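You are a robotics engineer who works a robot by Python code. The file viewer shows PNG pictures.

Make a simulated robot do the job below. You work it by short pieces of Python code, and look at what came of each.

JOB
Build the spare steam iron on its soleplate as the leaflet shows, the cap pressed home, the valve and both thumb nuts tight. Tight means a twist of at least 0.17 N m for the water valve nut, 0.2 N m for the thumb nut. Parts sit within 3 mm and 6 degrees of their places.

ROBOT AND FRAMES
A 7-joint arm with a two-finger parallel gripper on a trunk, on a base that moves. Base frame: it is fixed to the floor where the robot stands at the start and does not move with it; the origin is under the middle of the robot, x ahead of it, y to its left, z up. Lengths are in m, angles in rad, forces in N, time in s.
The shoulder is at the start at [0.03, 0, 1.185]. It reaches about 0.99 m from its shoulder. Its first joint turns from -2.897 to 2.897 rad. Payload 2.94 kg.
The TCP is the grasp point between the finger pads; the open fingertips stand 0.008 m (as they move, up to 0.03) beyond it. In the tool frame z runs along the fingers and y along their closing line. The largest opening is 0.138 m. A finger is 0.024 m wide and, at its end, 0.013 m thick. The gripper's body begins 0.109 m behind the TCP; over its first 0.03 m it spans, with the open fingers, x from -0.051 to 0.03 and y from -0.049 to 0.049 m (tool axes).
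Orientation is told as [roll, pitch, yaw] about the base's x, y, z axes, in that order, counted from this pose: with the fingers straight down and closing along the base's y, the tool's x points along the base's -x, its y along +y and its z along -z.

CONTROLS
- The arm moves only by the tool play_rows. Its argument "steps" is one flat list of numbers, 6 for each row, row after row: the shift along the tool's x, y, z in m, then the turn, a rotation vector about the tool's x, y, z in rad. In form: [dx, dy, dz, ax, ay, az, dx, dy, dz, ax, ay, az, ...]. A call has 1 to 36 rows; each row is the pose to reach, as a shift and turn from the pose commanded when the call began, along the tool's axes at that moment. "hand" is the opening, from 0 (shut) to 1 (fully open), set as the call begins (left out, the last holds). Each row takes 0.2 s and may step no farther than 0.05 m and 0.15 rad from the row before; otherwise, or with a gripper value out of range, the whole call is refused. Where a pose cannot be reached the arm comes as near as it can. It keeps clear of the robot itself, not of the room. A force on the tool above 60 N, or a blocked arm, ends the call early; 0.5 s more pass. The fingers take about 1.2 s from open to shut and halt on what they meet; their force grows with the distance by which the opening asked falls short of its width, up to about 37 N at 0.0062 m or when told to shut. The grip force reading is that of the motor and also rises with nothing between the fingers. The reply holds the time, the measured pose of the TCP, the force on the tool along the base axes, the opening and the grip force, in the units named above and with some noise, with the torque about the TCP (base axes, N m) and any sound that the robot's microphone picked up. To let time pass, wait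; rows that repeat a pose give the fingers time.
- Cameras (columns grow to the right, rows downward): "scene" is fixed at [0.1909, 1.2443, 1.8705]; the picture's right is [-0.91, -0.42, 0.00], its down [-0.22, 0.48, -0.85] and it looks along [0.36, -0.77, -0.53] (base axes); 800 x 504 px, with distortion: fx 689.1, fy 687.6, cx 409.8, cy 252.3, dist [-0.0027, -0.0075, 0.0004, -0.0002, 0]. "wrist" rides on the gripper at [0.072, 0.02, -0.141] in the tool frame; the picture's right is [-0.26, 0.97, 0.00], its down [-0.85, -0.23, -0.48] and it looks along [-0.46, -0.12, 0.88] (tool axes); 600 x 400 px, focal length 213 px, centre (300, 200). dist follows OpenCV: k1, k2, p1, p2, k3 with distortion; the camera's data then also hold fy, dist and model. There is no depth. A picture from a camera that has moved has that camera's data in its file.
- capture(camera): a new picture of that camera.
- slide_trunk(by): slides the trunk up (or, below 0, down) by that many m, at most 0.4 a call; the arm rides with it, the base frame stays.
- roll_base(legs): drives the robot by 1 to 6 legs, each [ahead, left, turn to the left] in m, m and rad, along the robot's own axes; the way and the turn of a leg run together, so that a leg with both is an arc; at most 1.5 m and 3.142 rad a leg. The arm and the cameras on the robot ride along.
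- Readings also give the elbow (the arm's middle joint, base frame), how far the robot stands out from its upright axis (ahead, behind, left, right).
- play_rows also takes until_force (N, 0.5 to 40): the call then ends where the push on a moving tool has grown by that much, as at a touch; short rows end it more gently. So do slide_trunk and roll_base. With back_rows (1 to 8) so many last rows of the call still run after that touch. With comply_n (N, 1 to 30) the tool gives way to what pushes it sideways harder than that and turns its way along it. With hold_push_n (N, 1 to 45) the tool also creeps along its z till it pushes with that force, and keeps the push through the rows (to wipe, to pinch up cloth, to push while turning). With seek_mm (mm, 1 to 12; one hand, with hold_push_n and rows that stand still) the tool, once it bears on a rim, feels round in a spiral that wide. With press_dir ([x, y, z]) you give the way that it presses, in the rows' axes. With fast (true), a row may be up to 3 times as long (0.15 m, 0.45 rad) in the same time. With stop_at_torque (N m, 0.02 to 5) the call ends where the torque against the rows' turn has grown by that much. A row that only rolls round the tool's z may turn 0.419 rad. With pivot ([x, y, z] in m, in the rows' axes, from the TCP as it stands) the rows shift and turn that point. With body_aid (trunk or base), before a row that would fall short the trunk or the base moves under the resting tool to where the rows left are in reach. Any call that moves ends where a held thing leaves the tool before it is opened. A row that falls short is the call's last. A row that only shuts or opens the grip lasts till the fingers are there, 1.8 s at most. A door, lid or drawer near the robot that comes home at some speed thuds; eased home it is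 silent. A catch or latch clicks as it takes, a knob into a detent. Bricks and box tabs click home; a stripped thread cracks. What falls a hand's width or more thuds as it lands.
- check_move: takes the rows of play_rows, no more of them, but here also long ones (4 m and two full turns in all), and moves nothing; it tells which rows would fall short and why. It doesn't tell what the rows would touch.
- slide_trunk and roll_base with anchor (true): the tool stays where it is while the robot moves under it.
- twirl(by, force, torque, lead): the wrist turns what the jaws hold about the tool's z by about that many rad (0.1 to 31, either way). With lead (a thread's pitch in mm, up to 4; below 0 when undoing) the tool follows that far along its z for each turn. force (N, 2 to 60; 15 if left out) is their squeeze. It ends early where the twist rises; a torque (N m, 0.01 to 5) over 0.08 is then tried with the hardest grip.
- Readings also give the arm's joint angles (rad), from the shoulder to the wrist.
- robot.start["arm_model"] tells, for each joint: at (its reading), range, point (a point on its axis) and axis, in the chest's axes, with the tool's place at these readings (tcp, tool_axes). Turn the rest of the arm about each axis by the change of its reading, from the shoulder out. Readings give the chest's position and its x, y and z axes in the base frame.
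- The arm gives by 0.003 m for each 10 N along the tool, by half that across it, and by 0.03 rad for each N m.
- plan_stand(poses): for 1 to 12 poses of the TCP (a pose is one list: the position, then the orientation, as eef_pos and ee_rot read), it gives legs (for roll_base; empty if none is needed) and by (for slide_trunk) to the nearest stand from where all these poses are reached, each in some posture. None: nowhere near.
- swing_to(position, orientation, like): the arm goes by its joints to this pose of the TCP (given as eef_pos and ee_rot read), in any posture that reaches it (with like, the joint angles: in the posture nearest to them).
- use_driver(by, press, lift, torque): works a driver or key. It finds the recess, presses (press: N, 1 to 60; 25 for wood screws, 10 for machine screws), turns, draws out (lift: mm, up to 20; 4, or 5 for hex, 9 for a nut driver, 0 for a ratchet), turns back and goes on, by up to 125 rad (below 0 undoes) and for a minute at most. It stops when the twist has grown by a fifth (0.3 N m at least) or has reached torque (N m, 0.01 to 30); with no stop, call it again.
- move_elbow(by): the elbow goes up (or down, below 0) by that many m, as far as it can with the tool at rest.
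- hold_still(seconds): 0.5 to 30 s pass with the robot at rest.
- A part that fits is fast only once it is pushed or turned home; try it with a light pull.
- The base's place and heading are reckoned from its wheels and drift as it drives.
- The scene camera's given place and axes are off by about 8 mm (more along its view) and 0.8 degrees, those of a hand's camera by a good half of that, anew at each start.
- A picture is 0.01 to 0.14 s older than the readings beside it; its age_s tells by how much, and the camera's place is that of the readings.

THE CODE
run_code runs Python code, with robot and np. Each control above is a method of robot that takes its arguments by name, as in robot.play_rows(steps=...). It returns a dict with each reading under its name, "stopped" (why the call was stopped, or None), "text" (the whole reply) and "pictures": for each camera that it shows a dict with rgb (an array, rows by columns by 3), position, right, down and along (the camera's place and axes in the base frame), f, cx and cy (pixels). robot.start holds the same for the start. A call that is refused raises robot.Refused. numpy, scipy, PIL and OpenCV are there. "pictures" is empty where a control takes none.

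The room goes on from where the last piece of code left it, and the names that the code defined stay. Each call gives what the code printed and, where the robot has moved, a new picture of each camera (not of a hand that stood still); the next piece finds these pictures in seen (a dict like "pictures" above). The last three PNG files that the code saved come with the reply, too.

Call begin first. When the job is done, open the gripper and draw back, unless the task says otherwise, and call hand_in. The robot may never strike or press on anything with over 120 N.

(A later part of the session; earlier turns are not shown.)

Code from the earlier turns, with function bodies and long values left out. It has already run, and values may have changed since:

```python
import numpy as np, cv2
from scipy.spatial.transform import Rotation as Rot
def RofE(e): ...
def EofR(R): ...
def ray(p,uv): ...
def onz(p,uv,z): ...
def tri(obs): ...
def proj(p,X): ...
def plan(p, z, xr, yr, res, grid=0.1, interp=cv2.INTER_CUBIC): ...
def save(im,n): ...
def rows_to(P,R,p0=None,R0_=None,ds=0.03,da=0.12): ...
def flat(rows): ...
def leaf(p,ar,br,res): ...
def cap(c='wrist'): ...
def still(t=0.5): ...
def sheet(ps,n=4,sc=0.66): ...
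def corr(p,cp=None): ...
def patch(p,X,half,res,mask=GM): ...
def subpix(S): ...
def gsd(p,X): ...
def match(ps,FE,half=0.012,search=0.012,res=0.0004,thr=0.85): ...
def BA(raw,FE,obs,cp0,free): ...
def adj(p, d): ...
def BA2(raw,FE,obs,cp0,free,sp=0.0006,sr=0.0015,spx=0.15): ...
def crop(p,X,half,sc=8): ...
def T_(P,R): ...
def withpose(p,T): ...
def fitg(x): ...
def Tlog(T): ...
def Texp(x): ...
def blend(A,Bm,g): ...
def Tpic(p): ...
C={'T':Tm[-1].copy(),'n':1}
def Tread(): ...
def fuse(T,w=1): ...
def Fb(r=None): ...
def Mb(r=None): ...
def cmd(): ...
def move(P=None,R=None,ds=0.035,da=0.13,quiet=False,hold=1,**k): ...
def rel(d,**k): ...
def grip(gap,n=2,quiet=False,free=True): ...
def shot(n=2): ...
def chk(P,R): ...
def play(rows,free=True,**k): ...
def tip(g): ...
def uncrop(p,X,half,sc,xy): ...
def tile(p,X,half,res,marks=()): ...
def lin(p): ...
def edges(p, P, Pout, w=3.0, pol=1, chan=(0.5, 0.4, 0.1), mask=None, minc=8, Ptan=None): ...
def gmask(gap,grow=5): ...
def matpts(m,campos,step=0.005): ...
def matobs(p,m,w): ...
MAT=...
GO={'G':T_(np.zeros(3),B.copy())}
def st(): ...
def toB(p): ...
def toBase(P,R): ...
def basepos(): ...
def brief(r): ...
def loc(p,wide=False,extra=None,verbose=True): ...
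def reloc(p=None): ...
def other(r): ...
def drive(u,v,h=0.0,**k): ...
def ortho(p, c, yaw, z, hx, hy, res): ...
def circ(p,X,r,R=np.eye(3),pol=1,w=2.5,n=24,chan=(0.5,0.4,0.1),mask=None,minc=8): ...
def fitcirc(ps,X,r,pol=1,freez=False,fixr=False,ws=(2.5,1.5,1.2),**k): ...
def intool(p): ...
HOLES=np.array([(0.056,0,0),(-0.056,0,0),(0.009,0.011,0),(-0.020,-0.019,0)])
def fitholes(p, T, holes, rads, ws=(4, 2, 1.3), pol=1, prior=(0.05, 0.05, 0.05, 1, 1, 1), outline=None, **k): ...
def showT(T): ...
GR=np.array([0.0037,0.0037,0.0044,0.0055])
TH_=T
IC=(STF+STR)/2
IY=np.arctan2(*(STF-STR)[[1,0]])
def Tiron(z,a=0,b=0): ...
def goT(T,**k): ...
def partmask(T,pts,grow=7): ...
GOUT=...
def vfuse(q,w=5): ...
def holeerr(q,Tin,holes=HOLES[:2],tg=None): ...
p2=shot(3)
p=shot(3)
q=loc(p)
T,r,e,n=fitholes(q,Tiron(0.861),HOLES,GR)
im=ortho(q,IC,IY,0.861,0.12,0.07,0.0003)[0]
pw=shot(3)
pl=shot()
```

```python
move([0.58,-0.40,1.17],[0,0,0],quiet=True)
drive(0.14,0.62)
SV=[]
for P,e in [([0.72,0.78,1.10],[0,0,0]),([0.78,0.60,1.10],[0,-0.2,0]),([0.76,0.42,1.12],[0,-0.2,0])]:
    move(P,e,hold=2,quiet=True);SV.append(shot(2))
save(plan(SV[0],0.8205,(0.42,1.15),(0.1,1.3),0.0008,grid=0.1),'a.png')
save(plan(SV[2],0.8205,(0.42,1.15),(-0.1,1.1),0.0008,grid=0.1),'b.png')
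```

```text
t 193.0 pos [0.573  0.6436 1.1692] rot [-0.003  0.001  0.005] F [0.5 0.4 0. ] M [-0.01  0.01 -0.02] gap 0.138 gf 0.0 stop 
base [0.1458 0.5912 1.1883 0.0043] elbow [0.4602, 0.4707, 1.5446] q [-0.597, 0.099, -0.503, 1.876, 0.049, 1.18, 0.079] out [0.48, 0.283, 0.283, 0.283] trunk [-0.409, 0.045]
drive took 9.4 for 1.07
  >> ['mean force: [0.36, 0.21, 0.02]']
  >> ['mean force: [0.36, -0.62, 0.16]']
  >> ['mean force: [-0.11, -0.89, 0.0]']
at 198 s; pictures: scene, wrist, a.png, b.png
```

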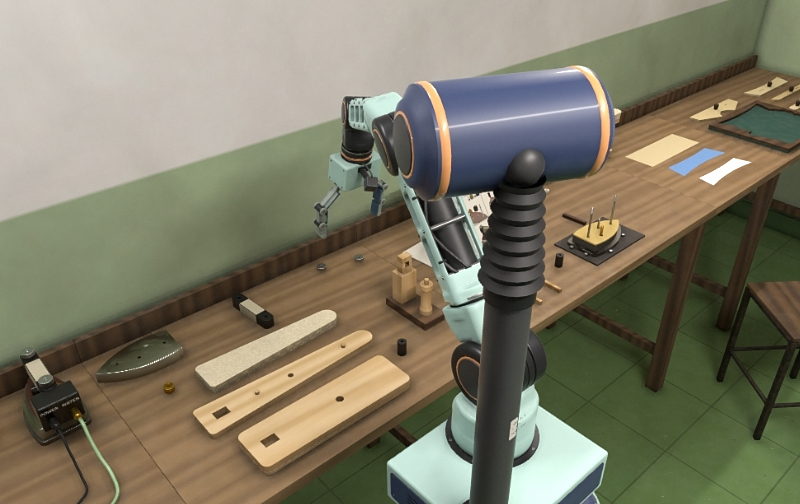

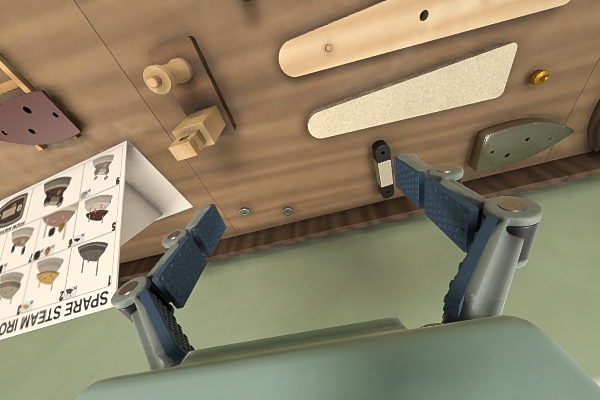

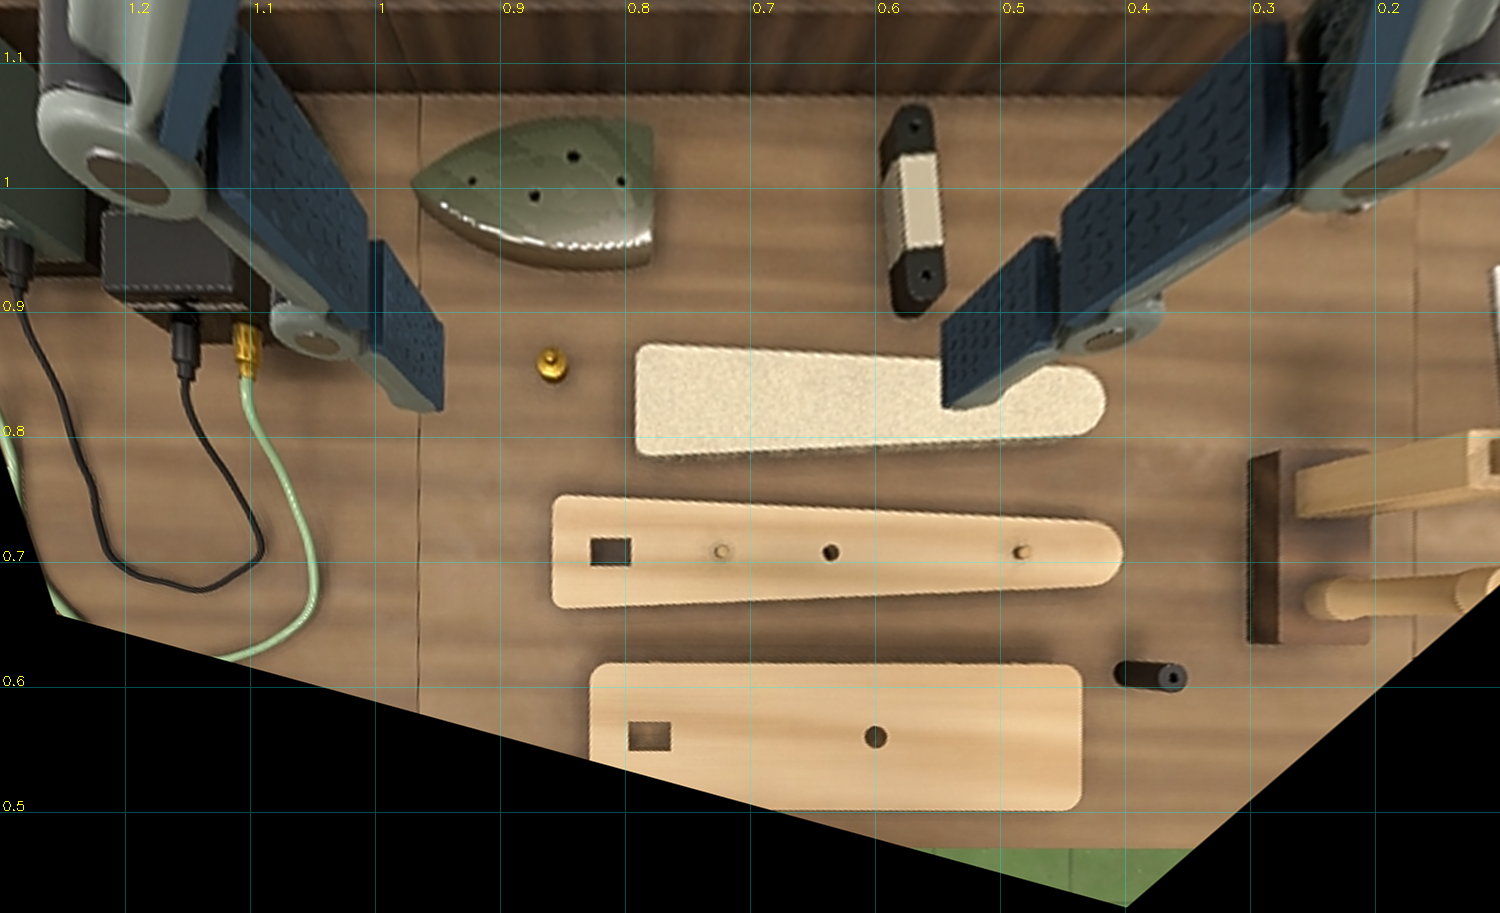

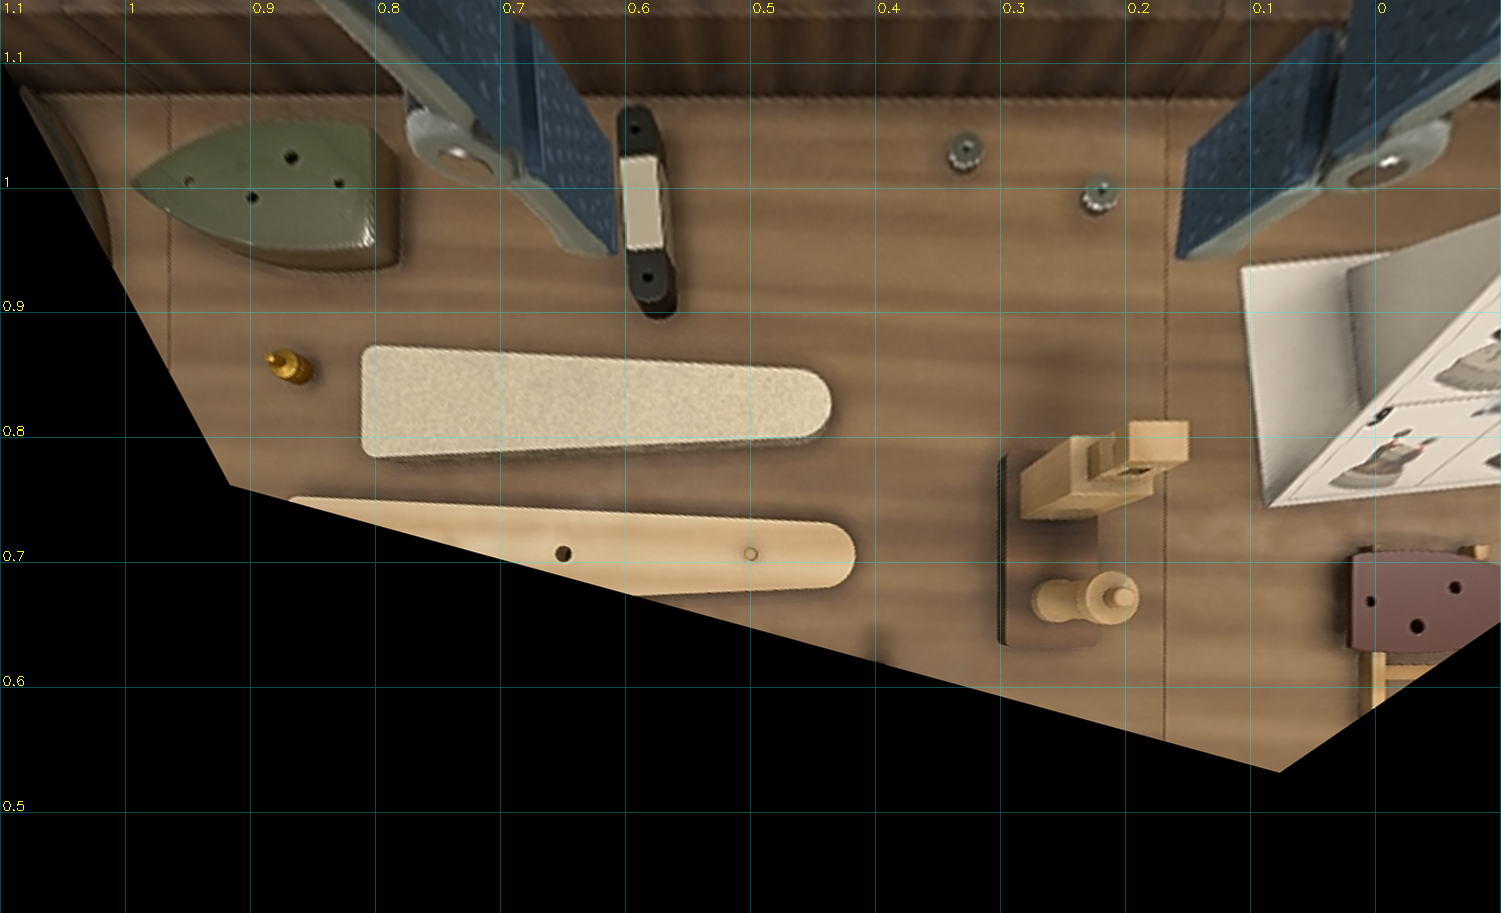

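```python
Sn=toB(seen['scene'])
for z in (0.95,1.0,1.03):
    print(z,[onz(Sn,uv,z)[:2] for uv in [(388,465),(607,453),(445,424)]])
print(basepos())
move([0.55,0.62,1.05],[0,0,-3.0],hold=2)
pb1=shot()
move([0.55,0.45,0.98],[0,-0.5,-3.0],hold=2)
pb2=shot()
save(np.hstack([pb1['rgb'],pb2['rgb']]),'a.png')
```

```text
0.95 [array([0.3072, 0.7149]), array([0.0763, 0.4162]), array([0.3106, 0.5775])]
1.0 [array([0.2735, 0.7423]), array([0.0551, 0.4598]), array([0.2767, 0.6123])]
1.03 [array([0.2532, 0.7587]), array([0.0424, 0.486 ]), array([0.2563, 0.6332])]
[0.1459 0.5912 1.1886 0.0044]
  >> ['mean force: [-0.03, 0.53, 0.53]']
t 203.6 pos [0.5495 0.6203 1.0493] rot [ 0.004  0.001 -3.002] F [ 0.  -0.5  0.2] M [ 0.01 -0.03 -0.01] gap 0.138 gf 0.0 stop 
  >> ['mean force: [-0.24, -0.48, -0.15]']
t 205.5 pos [0.5504 0.4507 0.978 ] rot [-0.006 -0.501 -3.   ] F [0.1 0.3 0. ] M [-0.05 -0.02 -0.03] gap 0.138 gf 0.0 stop
at 206 s; pictures: scene, wrist, a.png
```

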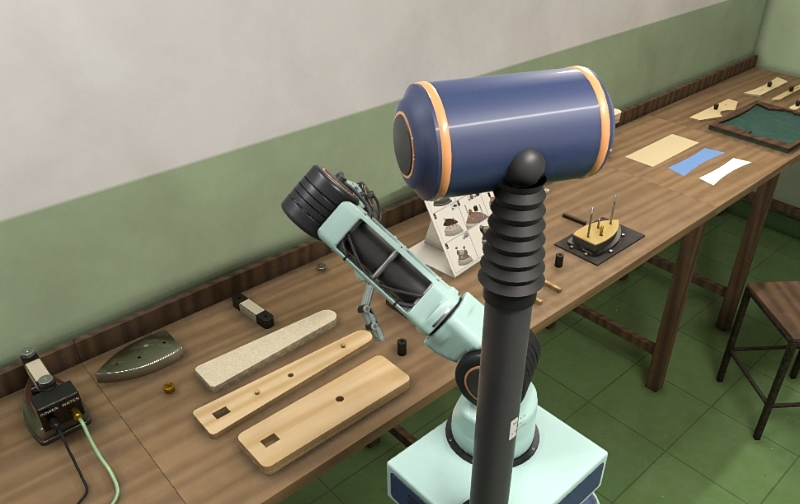

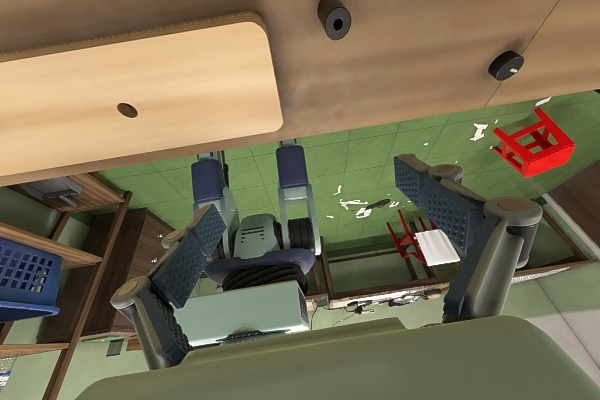

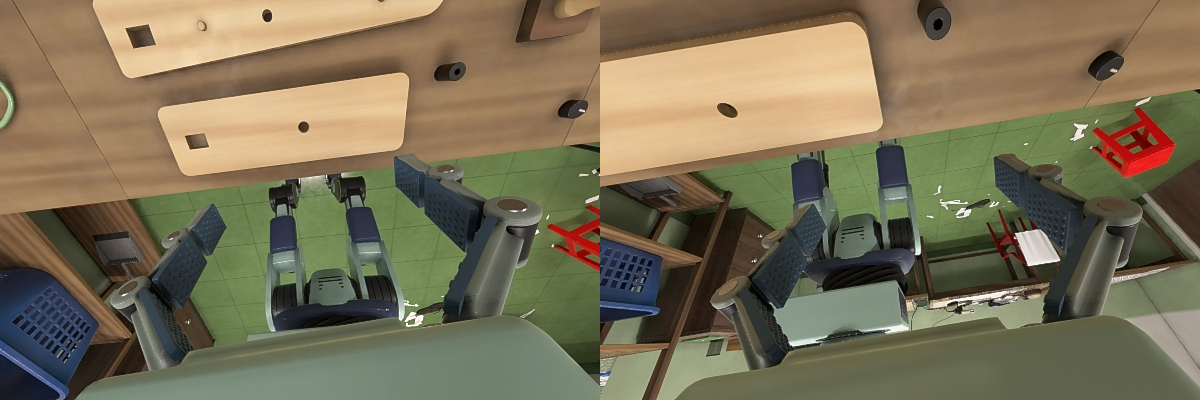

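```python
for a,b in [((284,248),(207,198)),((363,240),(292,187)),((282,219),(204,162)),((360,208),(290,146)),((330,288),(257,235)),((335,308),(262,262))]:
    X,e=tri([(pb1,a),(pb2,b)]);print(X-np.r_[basepos()[:2],0],e)
move([0.58,0.58,1.1],[0,0,-2.0],quiet=True)
move([0.60,0.62,1.12],[0,0,0],quiet=True)
other(robot.move_elbow(by=0.3))
drive(0.146,0.65)
drive(0.19,0.65)
drive(0.23,0.65)
```

```text
[0.0607 0.121  0.6999] [0.002, 0.002]
[ 0.0512 -0.1164  0.6978] [0.0035, 0.0035]
[0.0892 0.1294 0.5861] [0.002, 0.002]
[ 0.0957 -0.1324  0.5853] [0.0015, 0.0015]
[-0.0076  0.0007  0.8026] [0.0009, 0.0009]
[ 0.0127 -0.0087  0.8819] [0.0097, 0.0097]
t 212.2 pos [0.5994 0.6187 1.1213] rot [-0.003 -0.003  0.001] F [-0.5 -0.4 -0.2] M [-0.01 -0.02  0.05] gap 0.138 gf 0.1 stop 
base [0.1459 0.591  1.1888 0.0043] elbow [0.5055, 0.4772, 1.5332] q [-0.593, 0.232, -0.607, 1.892, 0.15, 1.059, -0.072] out [0.506, 0.283, 0.283, 0.283] trunk [-0.409, 0.045]
t 213.6 pos [0.6016 0.6753 1.1202] rot [-0.002 -0.001 -0.004] F [1.  0.3 0.2] M [-0.03 -0.01  0.02] gap 0.138 gf 0.0 stop 
base [0.1451 0.65   1.1883 0.0009] elbow [0.5287, 0.5303, 1.5336] q [-0.593, 0.232, -0.607, 1.892, 0.15, 1.059, -0.07] out [0.506, 0.283, 0.283, 0.283] trunk [-0.409, 0.044]
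drive took 1.4 for 0.059
t 214.7 pos [0.6458 0.6752 1.1194] rot [-0.002 -0.001 -0.004] F [-0.  -0.7  0.9] M [0.   0.02 0.02] gap 0.138 gf 0.0 stop 
base [ 0.1904  0.6484  1.1899 -0.0003] elbow [0.569, 0.5115, 1.5329] q [-0.593, 0.232, -0.607, 1.892, 0.15, 1.059, -0.07] out [0.506, 0.283, 0.283, 0.283] trunk [-0.409, 0.044]
drive took 1.1 for 0.045
t 215.8 pos [0.6837 0.6759 1.1195] rot [-0.002 -0.001 -0.004] F [ 0.3  1.  -0.8] M [ 0.01  0.02 -0.01] gap 0.138 gf 0.1 stop 
base [ 0.2286  0.6508  1.1885 -0.0004] elbow [0.6026, 0.4953, 1.5339] q [-0.593, 0.232, -0.607, 1.892, 0.15, 1.059, -0.07] out [0.506, 0.283, 0.283, 0.283] trunk [-0.409, 0.044]
drive took 1.1 for 0.04
at 216 s; pictures: scene, wrist
```

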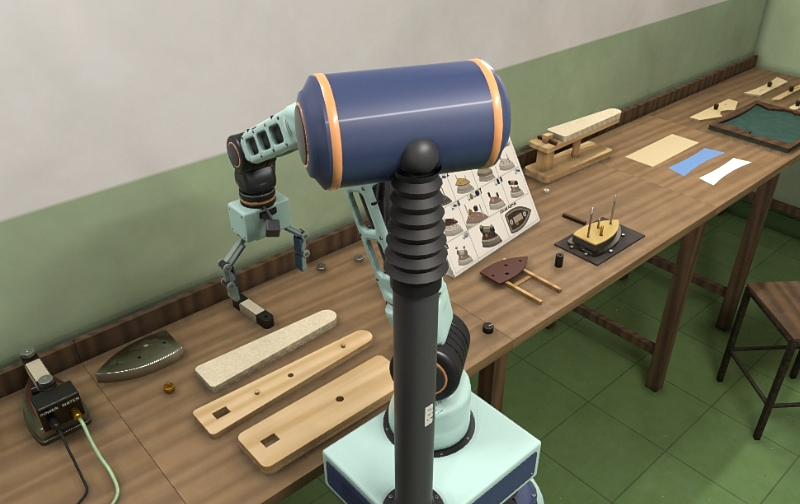

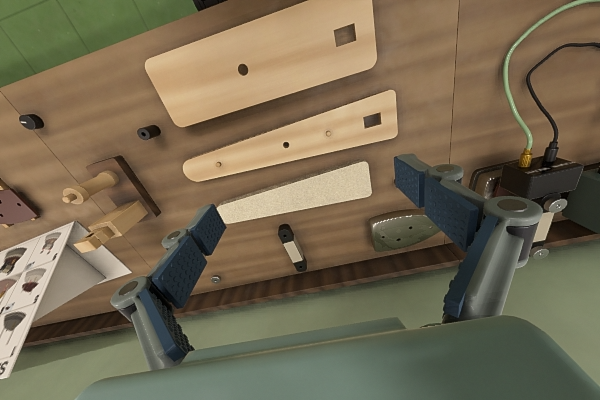

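```python
drive(0.27,0.65)
drive(0.31,0.65)
print(chk([0.988,0.83,0.95],[0,0,1.57]));print(chk([0.988,0.83,0.855],[0,0,1.57]))
move([0.90,0.80,1.05],[0,0,0],hold=2)
pc1=shot(3)
for v in (0.7,):
    a=onz(pc1,(300,250),0.82)
save(plan(pc1,0.8205,(0.8,1.25),(0.5,1.15),0.0005,grid=0.05),'a.png')
```

```text
t 216.9 pos [0.7237 0.6758 1.1209] rot [-0.001 -0.002 -0.005] F [0.5 0.1 0.4] M [ 0.01 -0.02  0.01] gap 0.138 gf 0.0 stop 
base [ 0.2706  0.6493  1.1897 -0.0005] elbow [0.6398, 0.4801, 1.5315] q [-0.593, 0.232, -0.607, 1.892, 0.15, 1.059, -0.07] out [0.506, 0.283, 0.283, 0.283] trunk [-0.409, 0.044]
drive took 1.1 for 0.041
t 218.1 pos [0.763  0.6779 1.1199] rot [-0.003 -0.001 -0.004] F [ 0.5 -0.1 -0.1] M [ 0.03 -0.01 -0.01] gap 0.138 gf 0.1 stop 
base [ 0.3078  0.651   1.1879 -0.0004] elbow [0.6773, 0.4669, 1.5336] q [-0.593, 0.232, -0.607, 1.892, 0.15, 1.059, -0.07] out [0.506, 0.283, 0.283, 0.283] trunk [-0.409, 0.044]
drive took 1.2 for 0.039
every row is in reach
every row is in reach
  >> ['mean force: [0.64, 0.03, -0.12]']
t 219.9 pos [0.899  0.8003 1.0502] rot [-0.003 -0.002 -0.005] F [ 0.2  0.5 -0.6] M [ 0.04  0.01 -0.03] gap 0.138 gf 0.0 stop
at 220 s; pictures: scene, wrist, a.png
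```

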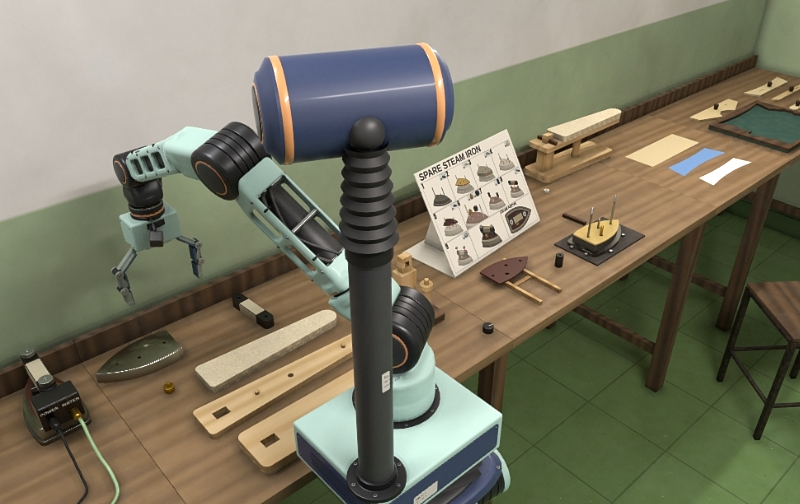

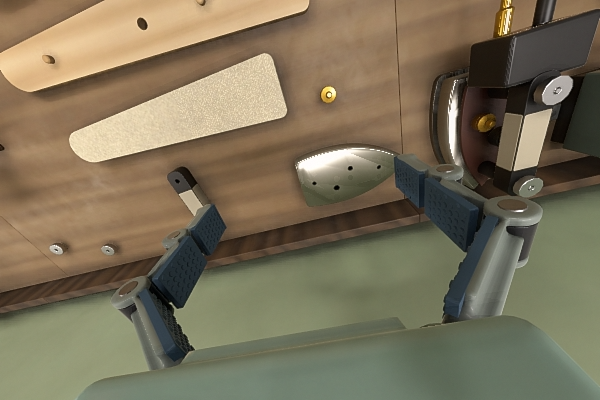

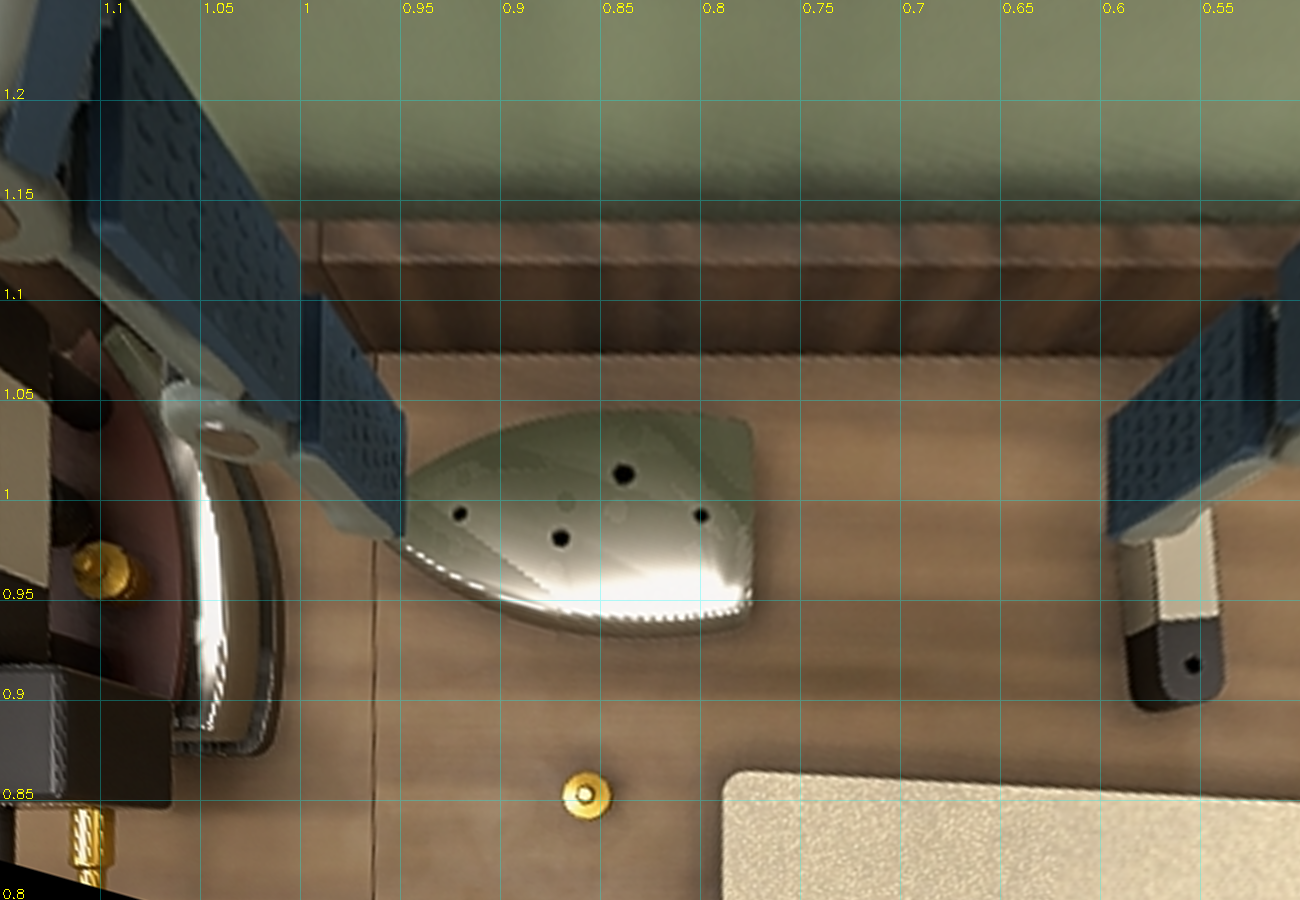

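```python
grip(0.122,n=2,quiet=True)
move([0.93,0.82,1.02],[0,0,1.57],quiet=True)
move([0.981,0.835,0.93],[0,0,1.57],hold=2,ds=0.02)
pc2=shot(3)
CR=np.array([0.0037,0.0037,0.0044,0.0055])
Tc0=T_([0.981,0.857,0.8465],Rot.from_euler('z',1.565).as_matrix())
for p in (pc1,pc2):
    Tcv,r,e,n=fitholes(p,Tc0,HOLES,CR,prior=(0.01,0.01,0.01,0.002,0.002,0.1),ws=(3,2,1.3));print(Tcv[:3,3],Rot.from_matrix(Tcv[:3,:3]).as_rotvec(),r,e,n)
cy=Rot.from_matrix(Tcv[:3,:3]).as_rotvec()[2]
im=ortho(pc2,Tcv[:3,3],cy,Tcv[2,3],0.12,0.08,0.0002)[0]
im2=ortho(pc1,Tcv[:3,3],cy,Tcv[2,3],0.12,0.08,0.0002)[0]
save(np.hstack([im,im2]),'a.png')
```

```text
>> ['mean force: [-0.27, 0.1, 0.23]']
  >> ['mean force: [0.16, -0.08, 0.2]']
t 225.8 pos [0.9819 0.8352 0.9304] rot [ 0.002 -0.005  1.572] F [ 0.3  0.9 -0.4] M [0.04 0.02 0.  ] gap 0.1223 gf 0.1 stop 
[0.9808 0.8568 0.8468] [-0.0001  0.0005  1.5636] [0.003  0.0029 0.0037 0.0046] 0.05761567426669662 [24, 24, 24, 24]
[0.981  0.8579 0.8477] [0.0002 0.0013 1.5627] [0.0033 0.0036 0.0039 0.0051] 0.07036334646796137 [24, 24, 24, 24]
at 226 s; pictures: scene, wrist, a.png
```

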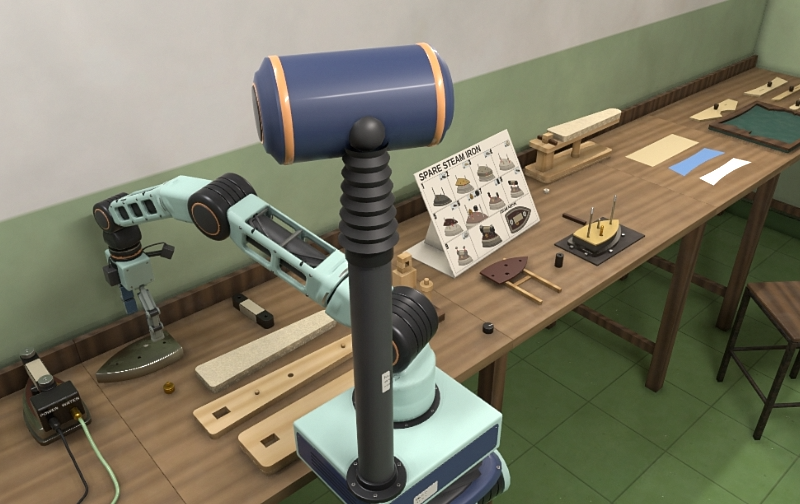

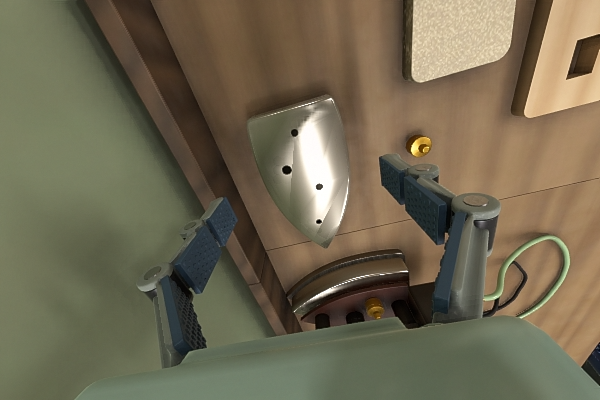

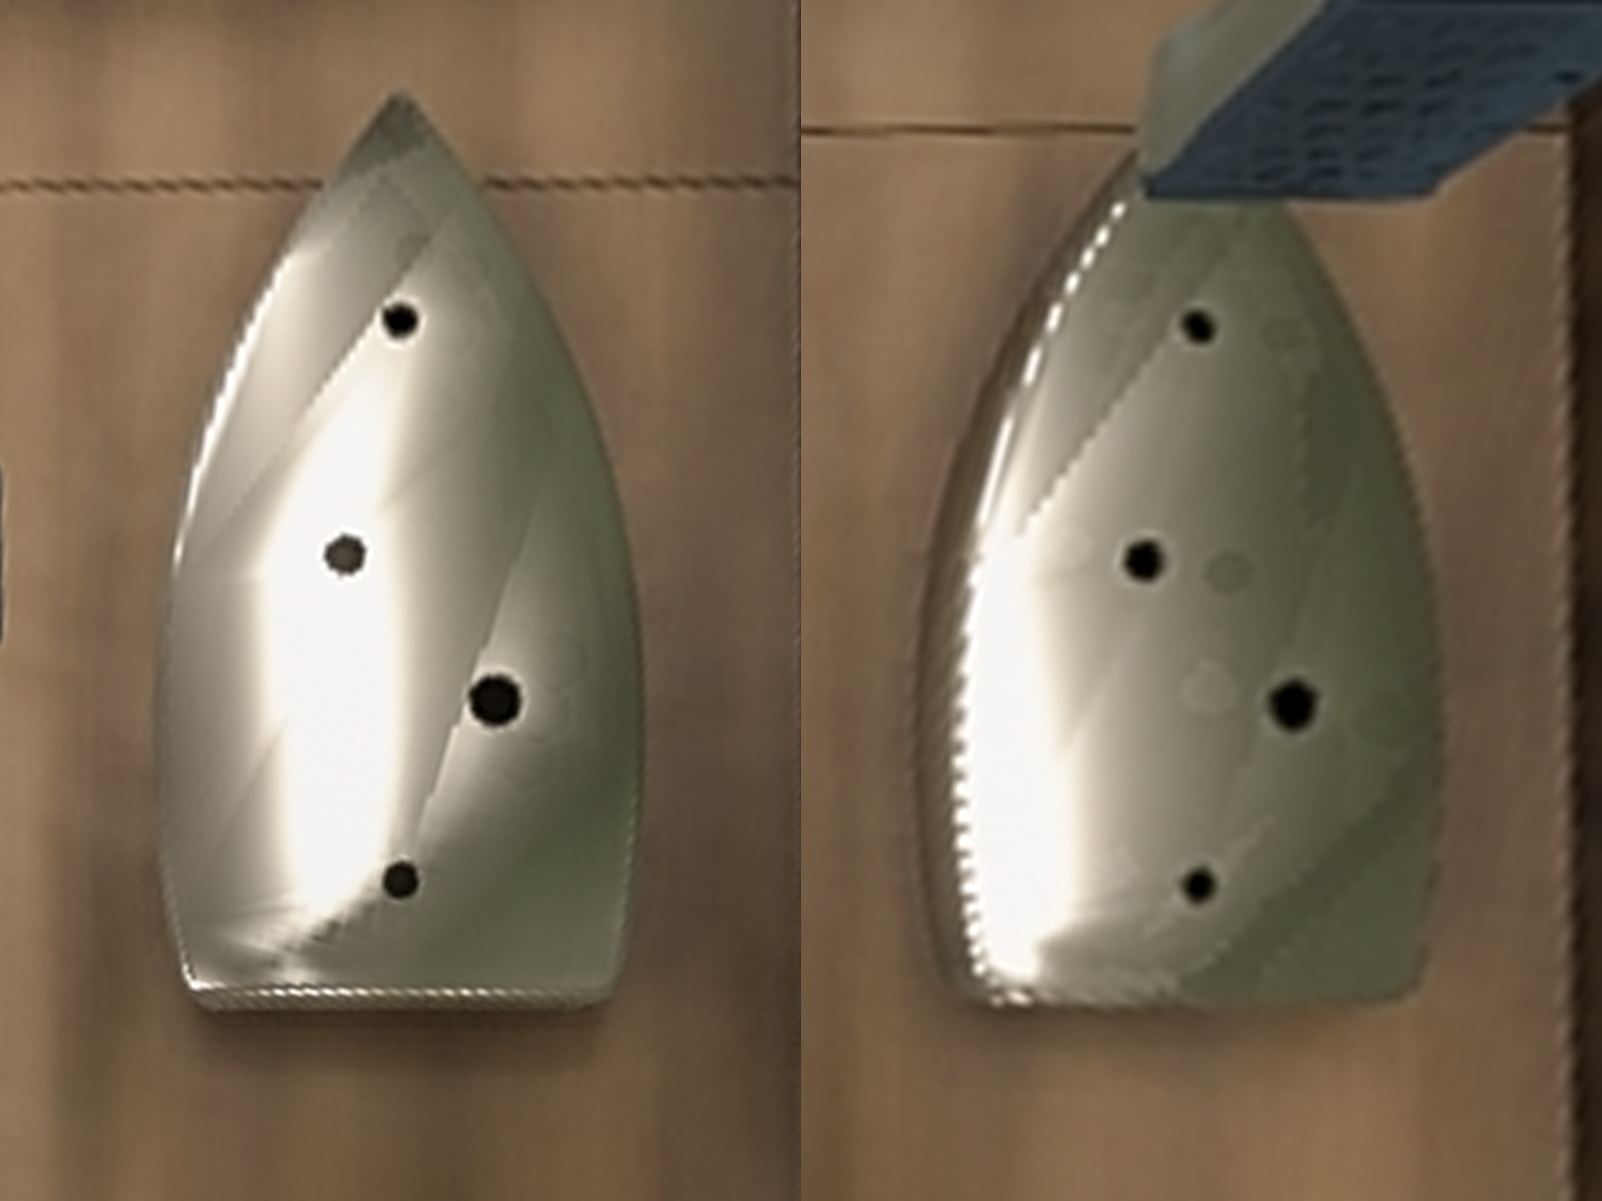

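```python
gp=(Tcv@np.array([-0.022,0,0,1]))[:3]
grip(0.114,n=2,quiet=True)
move([gp[0],gp[1],0.885],[0,0,cy],ds=0.015,quiet=True)
r=move([gp[0],gp[1],0.848],ds=0.004,until_force=3)
if not r['stopped']:
    grip(0.0925,n=5)
    p=shot(3)
    CR=np.array([0.0035,0.0036,0.0042,0.0053])
    TH_,r_,e,n=fitholes(intool(p),np.linalg.inv(T_(p['tcp'],p['R']))@Tcv,HOLES,CR);print(showT(TH_),r_,e,n)
    rel([0,0,0.02],ds=0.004,hold=3)
    p2=shot(3)
    TH_,r_,e,n=fitholes(intool(p2),TH_,HOLES,CR);print(showT(TH_),r_,e,n)
    save(np.hstack([crop(intool(x),[-0.01,0,0.0],130,3) for x in (p,p2)]),'a.png')
```

```text
>> ['mean force: [-0.28, 0.22, -0.11]']
t 230.2 pos [0.9807 0.8366 0.8489] rot [-0.003  0.001  1.562] F [-0.1 -1.   0.3] M [ 0.02 -0.    0.  ] gap 0.1141 gf 0.0 stop 
  >> ['mean force: [-0.19, 0.13, 0.12]']
t 231.8 pos [0.9804 0.8366 0.8487] rot [-0.002  0.001  1.564] F [-0.   0.5  0.8] M [-0.15 -0.03 -0.02] gap 0.0996 gf 36.4 stop 
[-21.55  -0.3    0.21   0.22  -0.     0.1 ] [0.0035 0.0036 0.0042 0.0052] 0.06266430045126278 [24, 24, 24, 23]
  >> ['mean force: [-0.26, -0.11, -1.42]']
t 233.7 pos [0.981  0.8363 0.8678] rot [-0.002  0.001  1.564] F [ 0.1 -0.3 -1.7] M [-0.04  0.   -0.01] gap 0.0996 gf 36.1 stop 
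[-21.57  -0.29   0.23   0.36   0.02   0.12] [0.0036 0.0037 0.0042 0.0052] 0.06218356597096776 [24, 24, 24, 24]
at 234 s; pictures: scene, wrist, a.png
```

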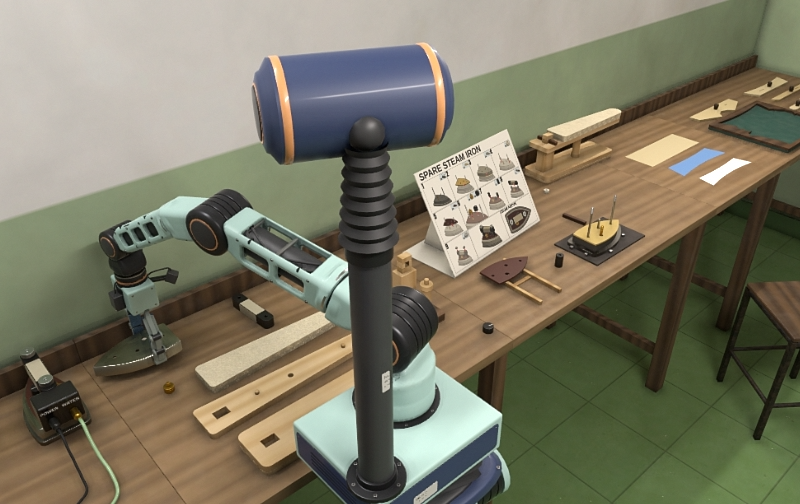

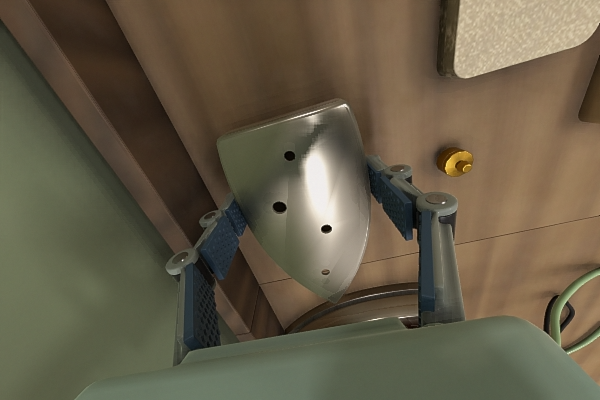

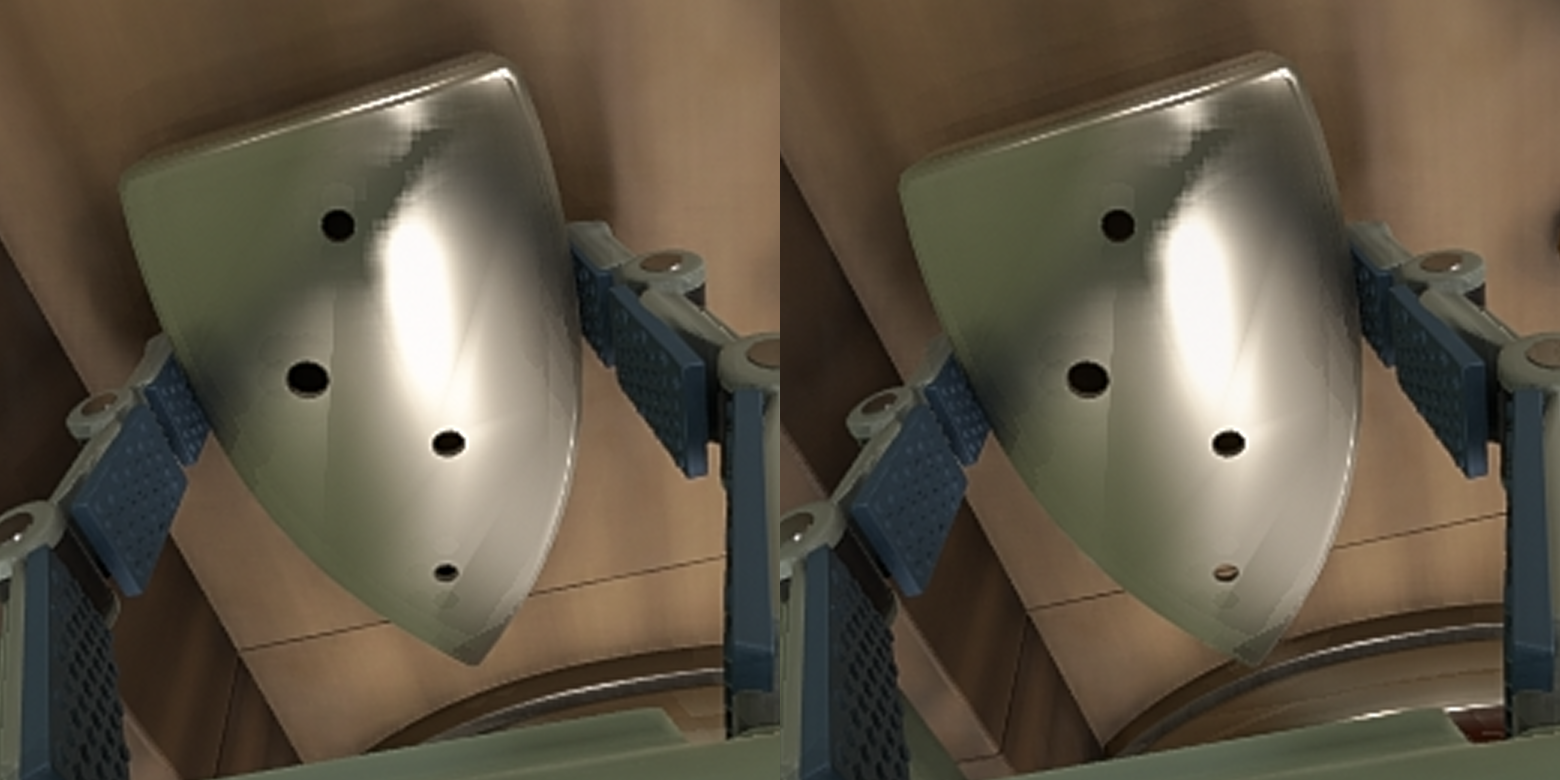

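```python
move([0.96,0.82,1.0],ds=0.02,quiet=True)
move([0.76,0.66,1.12],[0,0,0],ds=0.025,da=0.1,quiet=True)
drive(0.14,0.65)
drive(0.14,-0.40)
b=basepos()
move([0.57,-0.25,1.08],[0,0,-1.57],ds=0.025,da=0.1,hold=3)
p=shot(3)
COUT=[(a,s_*b_,z) for a,b_ in[(-0.080,0.044),(-0.05,0.049),(-0.025,0.05),(0,0.049),(0.02,0.046),(0.04,0.04),(0.06,0.031),(0.08,0.018),(0.103,0)] for s_ in(-1,1) for z in (0,-0.027)]
def showmat(p,n='a.png',extra=None):
    im=cv2.resize(p['rgb'],None,fx=2,fy=2,interpolation=cv2.INTER_CUBIC)
    for u in proj(p,matpts(MAT,p['position'])[0]): cv2.circle(im,(int(u[0]*2+.5),int(u[1]*2+.5)),1,(255,0,0),-1)
    save(im,n)
showmat(p)
```

```text
t 241.3 pos [0.5968 0.6578 1.1197] rot [-0.002  0.004 -0.   ] F [ 0.3  0.6 -1.6] M [0.02 0.03 0.05] gap 0.0996 gf 36.6 stop 
base [ 0.1443  0.6495  1.1901 -0.0017] elbow [0.525, 0.5176, 1.5311] q [-0.471, 0.218, -0.511, 1.897, 0.12, 1.061, -0.093] out [0.504, 0.283, 0.283, 0.283] trunk [-0.41, 0.044]
drive took 1.7 for 0.168
t 250.8 pos [ 0.5868 -0.3816  1.1204] rot [-0.001  0.002 -0.005] F [-0.6 -0.3 -2.5] M [-0.02  0.01  0.01] gap 0.0996 gf 36.3 stop 
base [ 0.1342 -0.387   1.1885 -0.0082] elbow [0.1021, -0.4341, 1.5336] q [-0.471, 0.218, -0.511, 1.897, 0.12, 1.061, -0.093] out [0.504, 0.283, 0.283, 0.283] trunk [-0.41, 0.044]
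drive took 9.5 for 1.05
  >> ['mean force: [0.15, 0.31, -1.38]']
t 254.7 pos [ 0.5715 -0.2506  1.08  ] rot [-0.005 -0.001 -1.572] F [-1.  -0.9 -1. ] M [-0.01  0.02  0.04] gap 0.0996 gf 35.8 stop
at 255 s; pictures: scene, wrist, a.png
```

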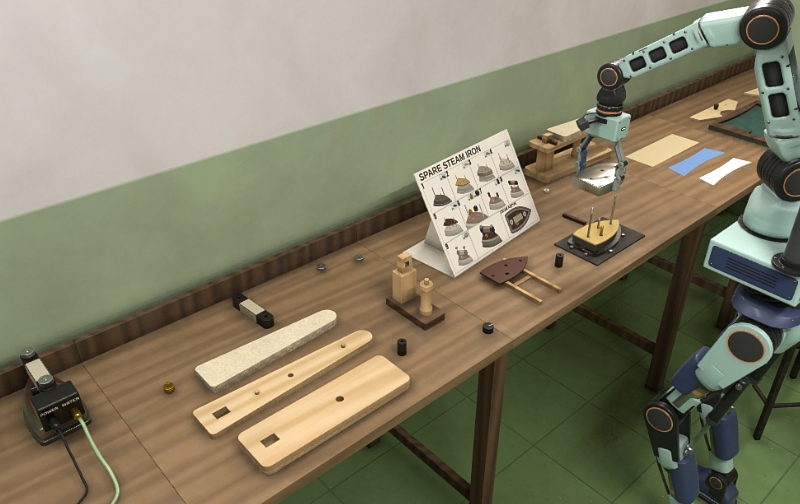

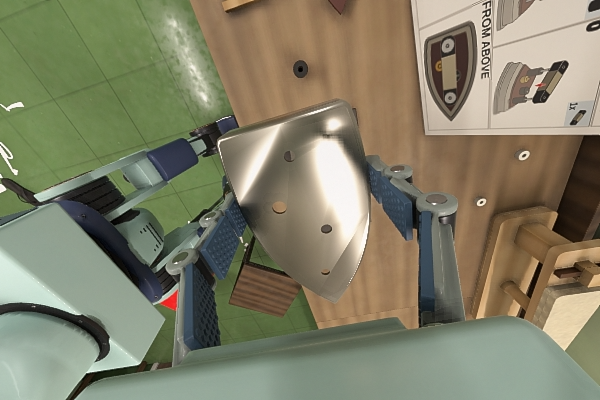

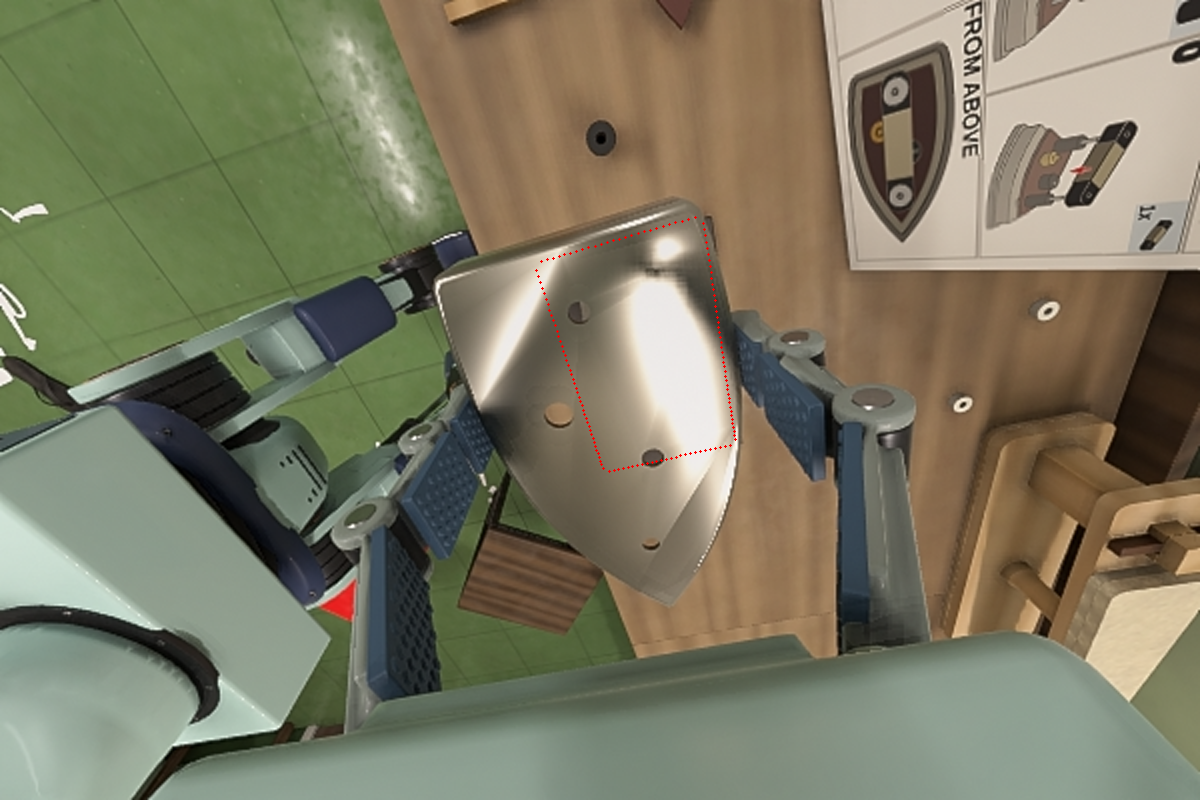

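```python
def reloc(p=None,extra=None):
    if p is None: p=shot()
    q=loc(p,True,extra=extra)
    Dl=T_(q['tcp'],q['R'])@np.linalg.inv(T_(p['tcp'],p['R']))
    yaw=Rot.from_matrix(Dl[:3,:3]).as_rotvec()[2];Rz=Rot.from_euler('z',yaw).as_matrix()
    t=q['tcp']-Rz@p['tcp'];t[2]=0
    GO['G']=T_(t,Rz)@GO['G'];C['T']=T_(q['tcp'],q['R']);C['n']=4
    return q
move([0.575,-0.50,1.05],ds=0.025,hold=3)
p=shot(3);pm=partmask(TH_,COUT)
q=reloc(p,pm);showmat(q)
T,r_,e,n=fitholes(intool(p),TH_,HOLES,CR,pol=0);print(showT(T),r_,e,n)
```

```text
>> ['mean force: [0.04, -0.25, -1.47]']
t 257.6 pos [ 0.5754 -0.501   1.0487] rot [-0.003  0.002 -1.571] F [ 0.8  0.4 -2.2] M [ 0.04  0.01 -0.01] gap 0.0996 gf 36.6 stop 
loc d(mrad,mm) [ 0.08 -0.01  0.07 -8.52  0.04  0.75] n [22, 26, 0, 0] med 0.072
[-22.41  -0.54   2.52   2.39  -2.53   0.34] [0.     0.0036 0.0047 0.0054] 0.10050502104647875 [22, 24, 16, 18]
at 258 s; pictures: scene, wrist, a.png
```

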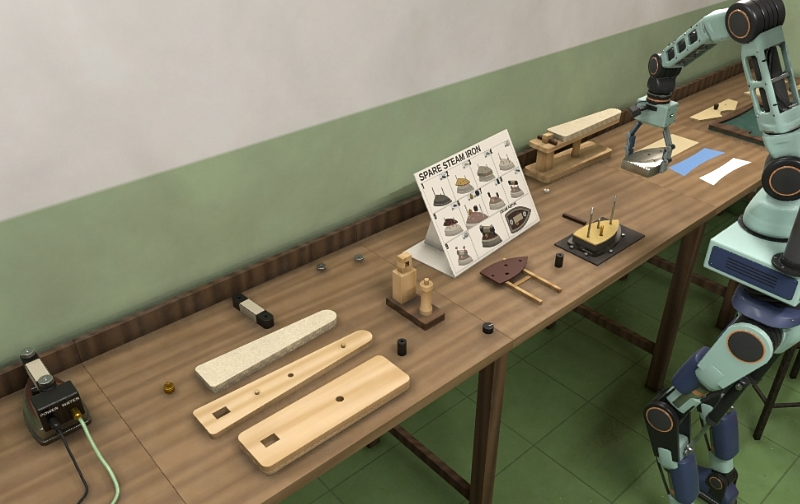

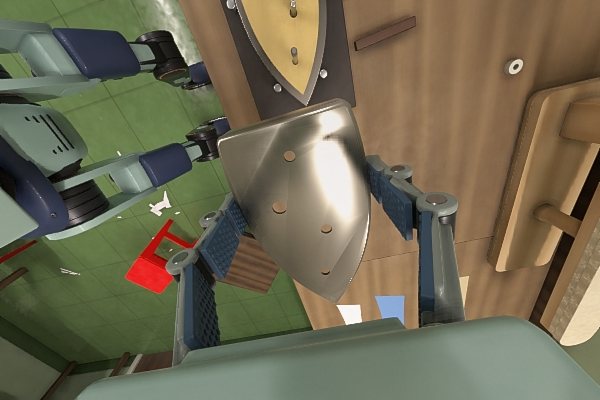

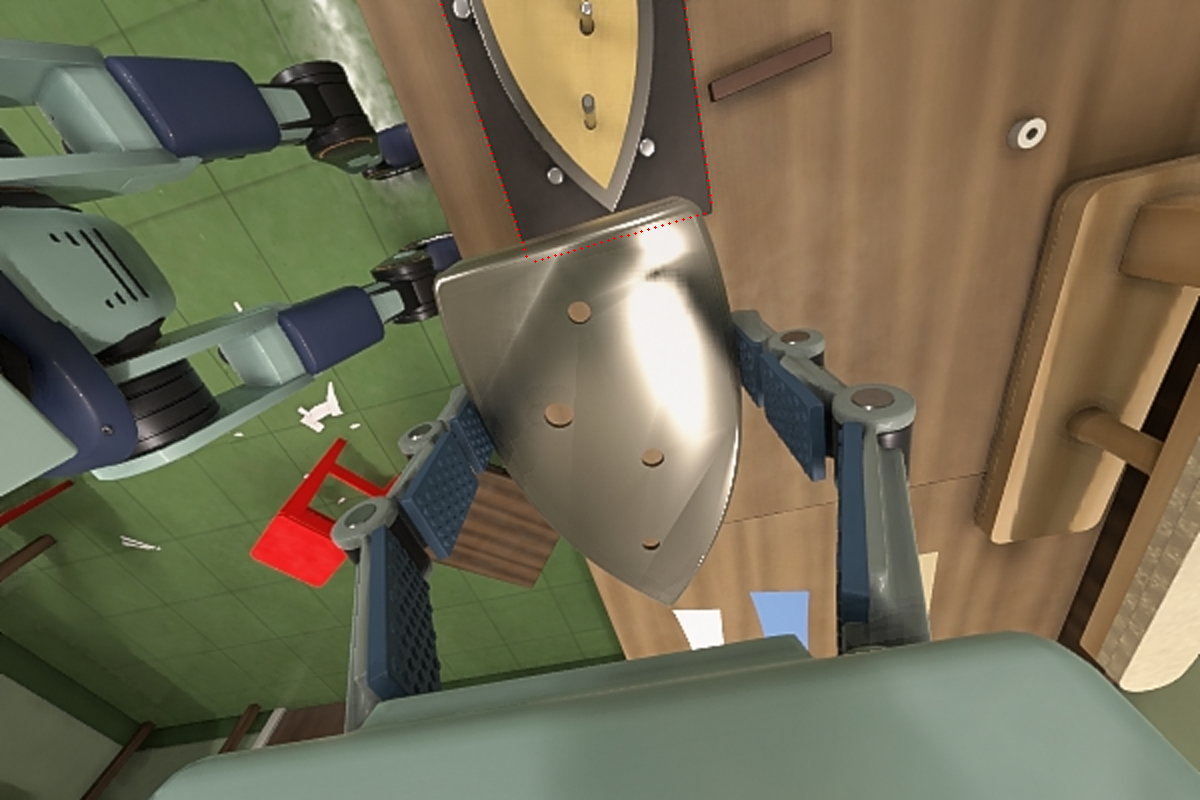

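```python
pin0=p2
move([0.587,-0.39,1.02],ds=0.025,hold=3)
p=shot(3)
q=reloc(p,pm);showmat(q)
q=loc(shot(3),extra=pm)
def overlay_holes(p,T,holes,rads,c=(-0.01,0,0.0),half=110,sc=4):
    p=intool(p);im=crop(p,c,half,sc).copy();u0=proj(p,np.array(c))-half
    t=np.linspace(0,2*np.pi,17)
    for h,r in zip(holes,rads):
        P=(h+r*np.c_[np.cos(t),np.sin(t),0*t])@T[:3,:3].T+T[:3,3]
        for u in (proj(p,P)-u0)*sc: cv2.circle(im,(int(u[0]*16),int(u[1]*16)),12,(255,0,0),-1,cv2.LINE_AA,4)
    return im
save(np.hstack([overlay_holes(x,TH_,HOLES,CR,half=75,sc=6) for x in (pin0,p)]),'b.png')
```

```text
>> ['mean force: [0.43, 0.19, -1.65]']
t 259.3 pos [ 0.5866 -0.3882  1.0207] rot [-0.003  0.002 -1.571] F [-0.3 -0.6 -2. ] M [ 0.02 -0.01  0.01] gap 0.0996 gf 36.8 stop 
loc d(mrad,mm) [-0.04  0.01 -0.22  0.07  0.76  0.1 ] n [18, 19, 21, 0] med 0.057
loc d(mrad,mm) [-0.04  0.01 -0.01 -0.   -0.01  0.12] n [18, 19, 21, 0] med 0.051
at 259 s; pictures: scene, wrist, a.png, b.png
```

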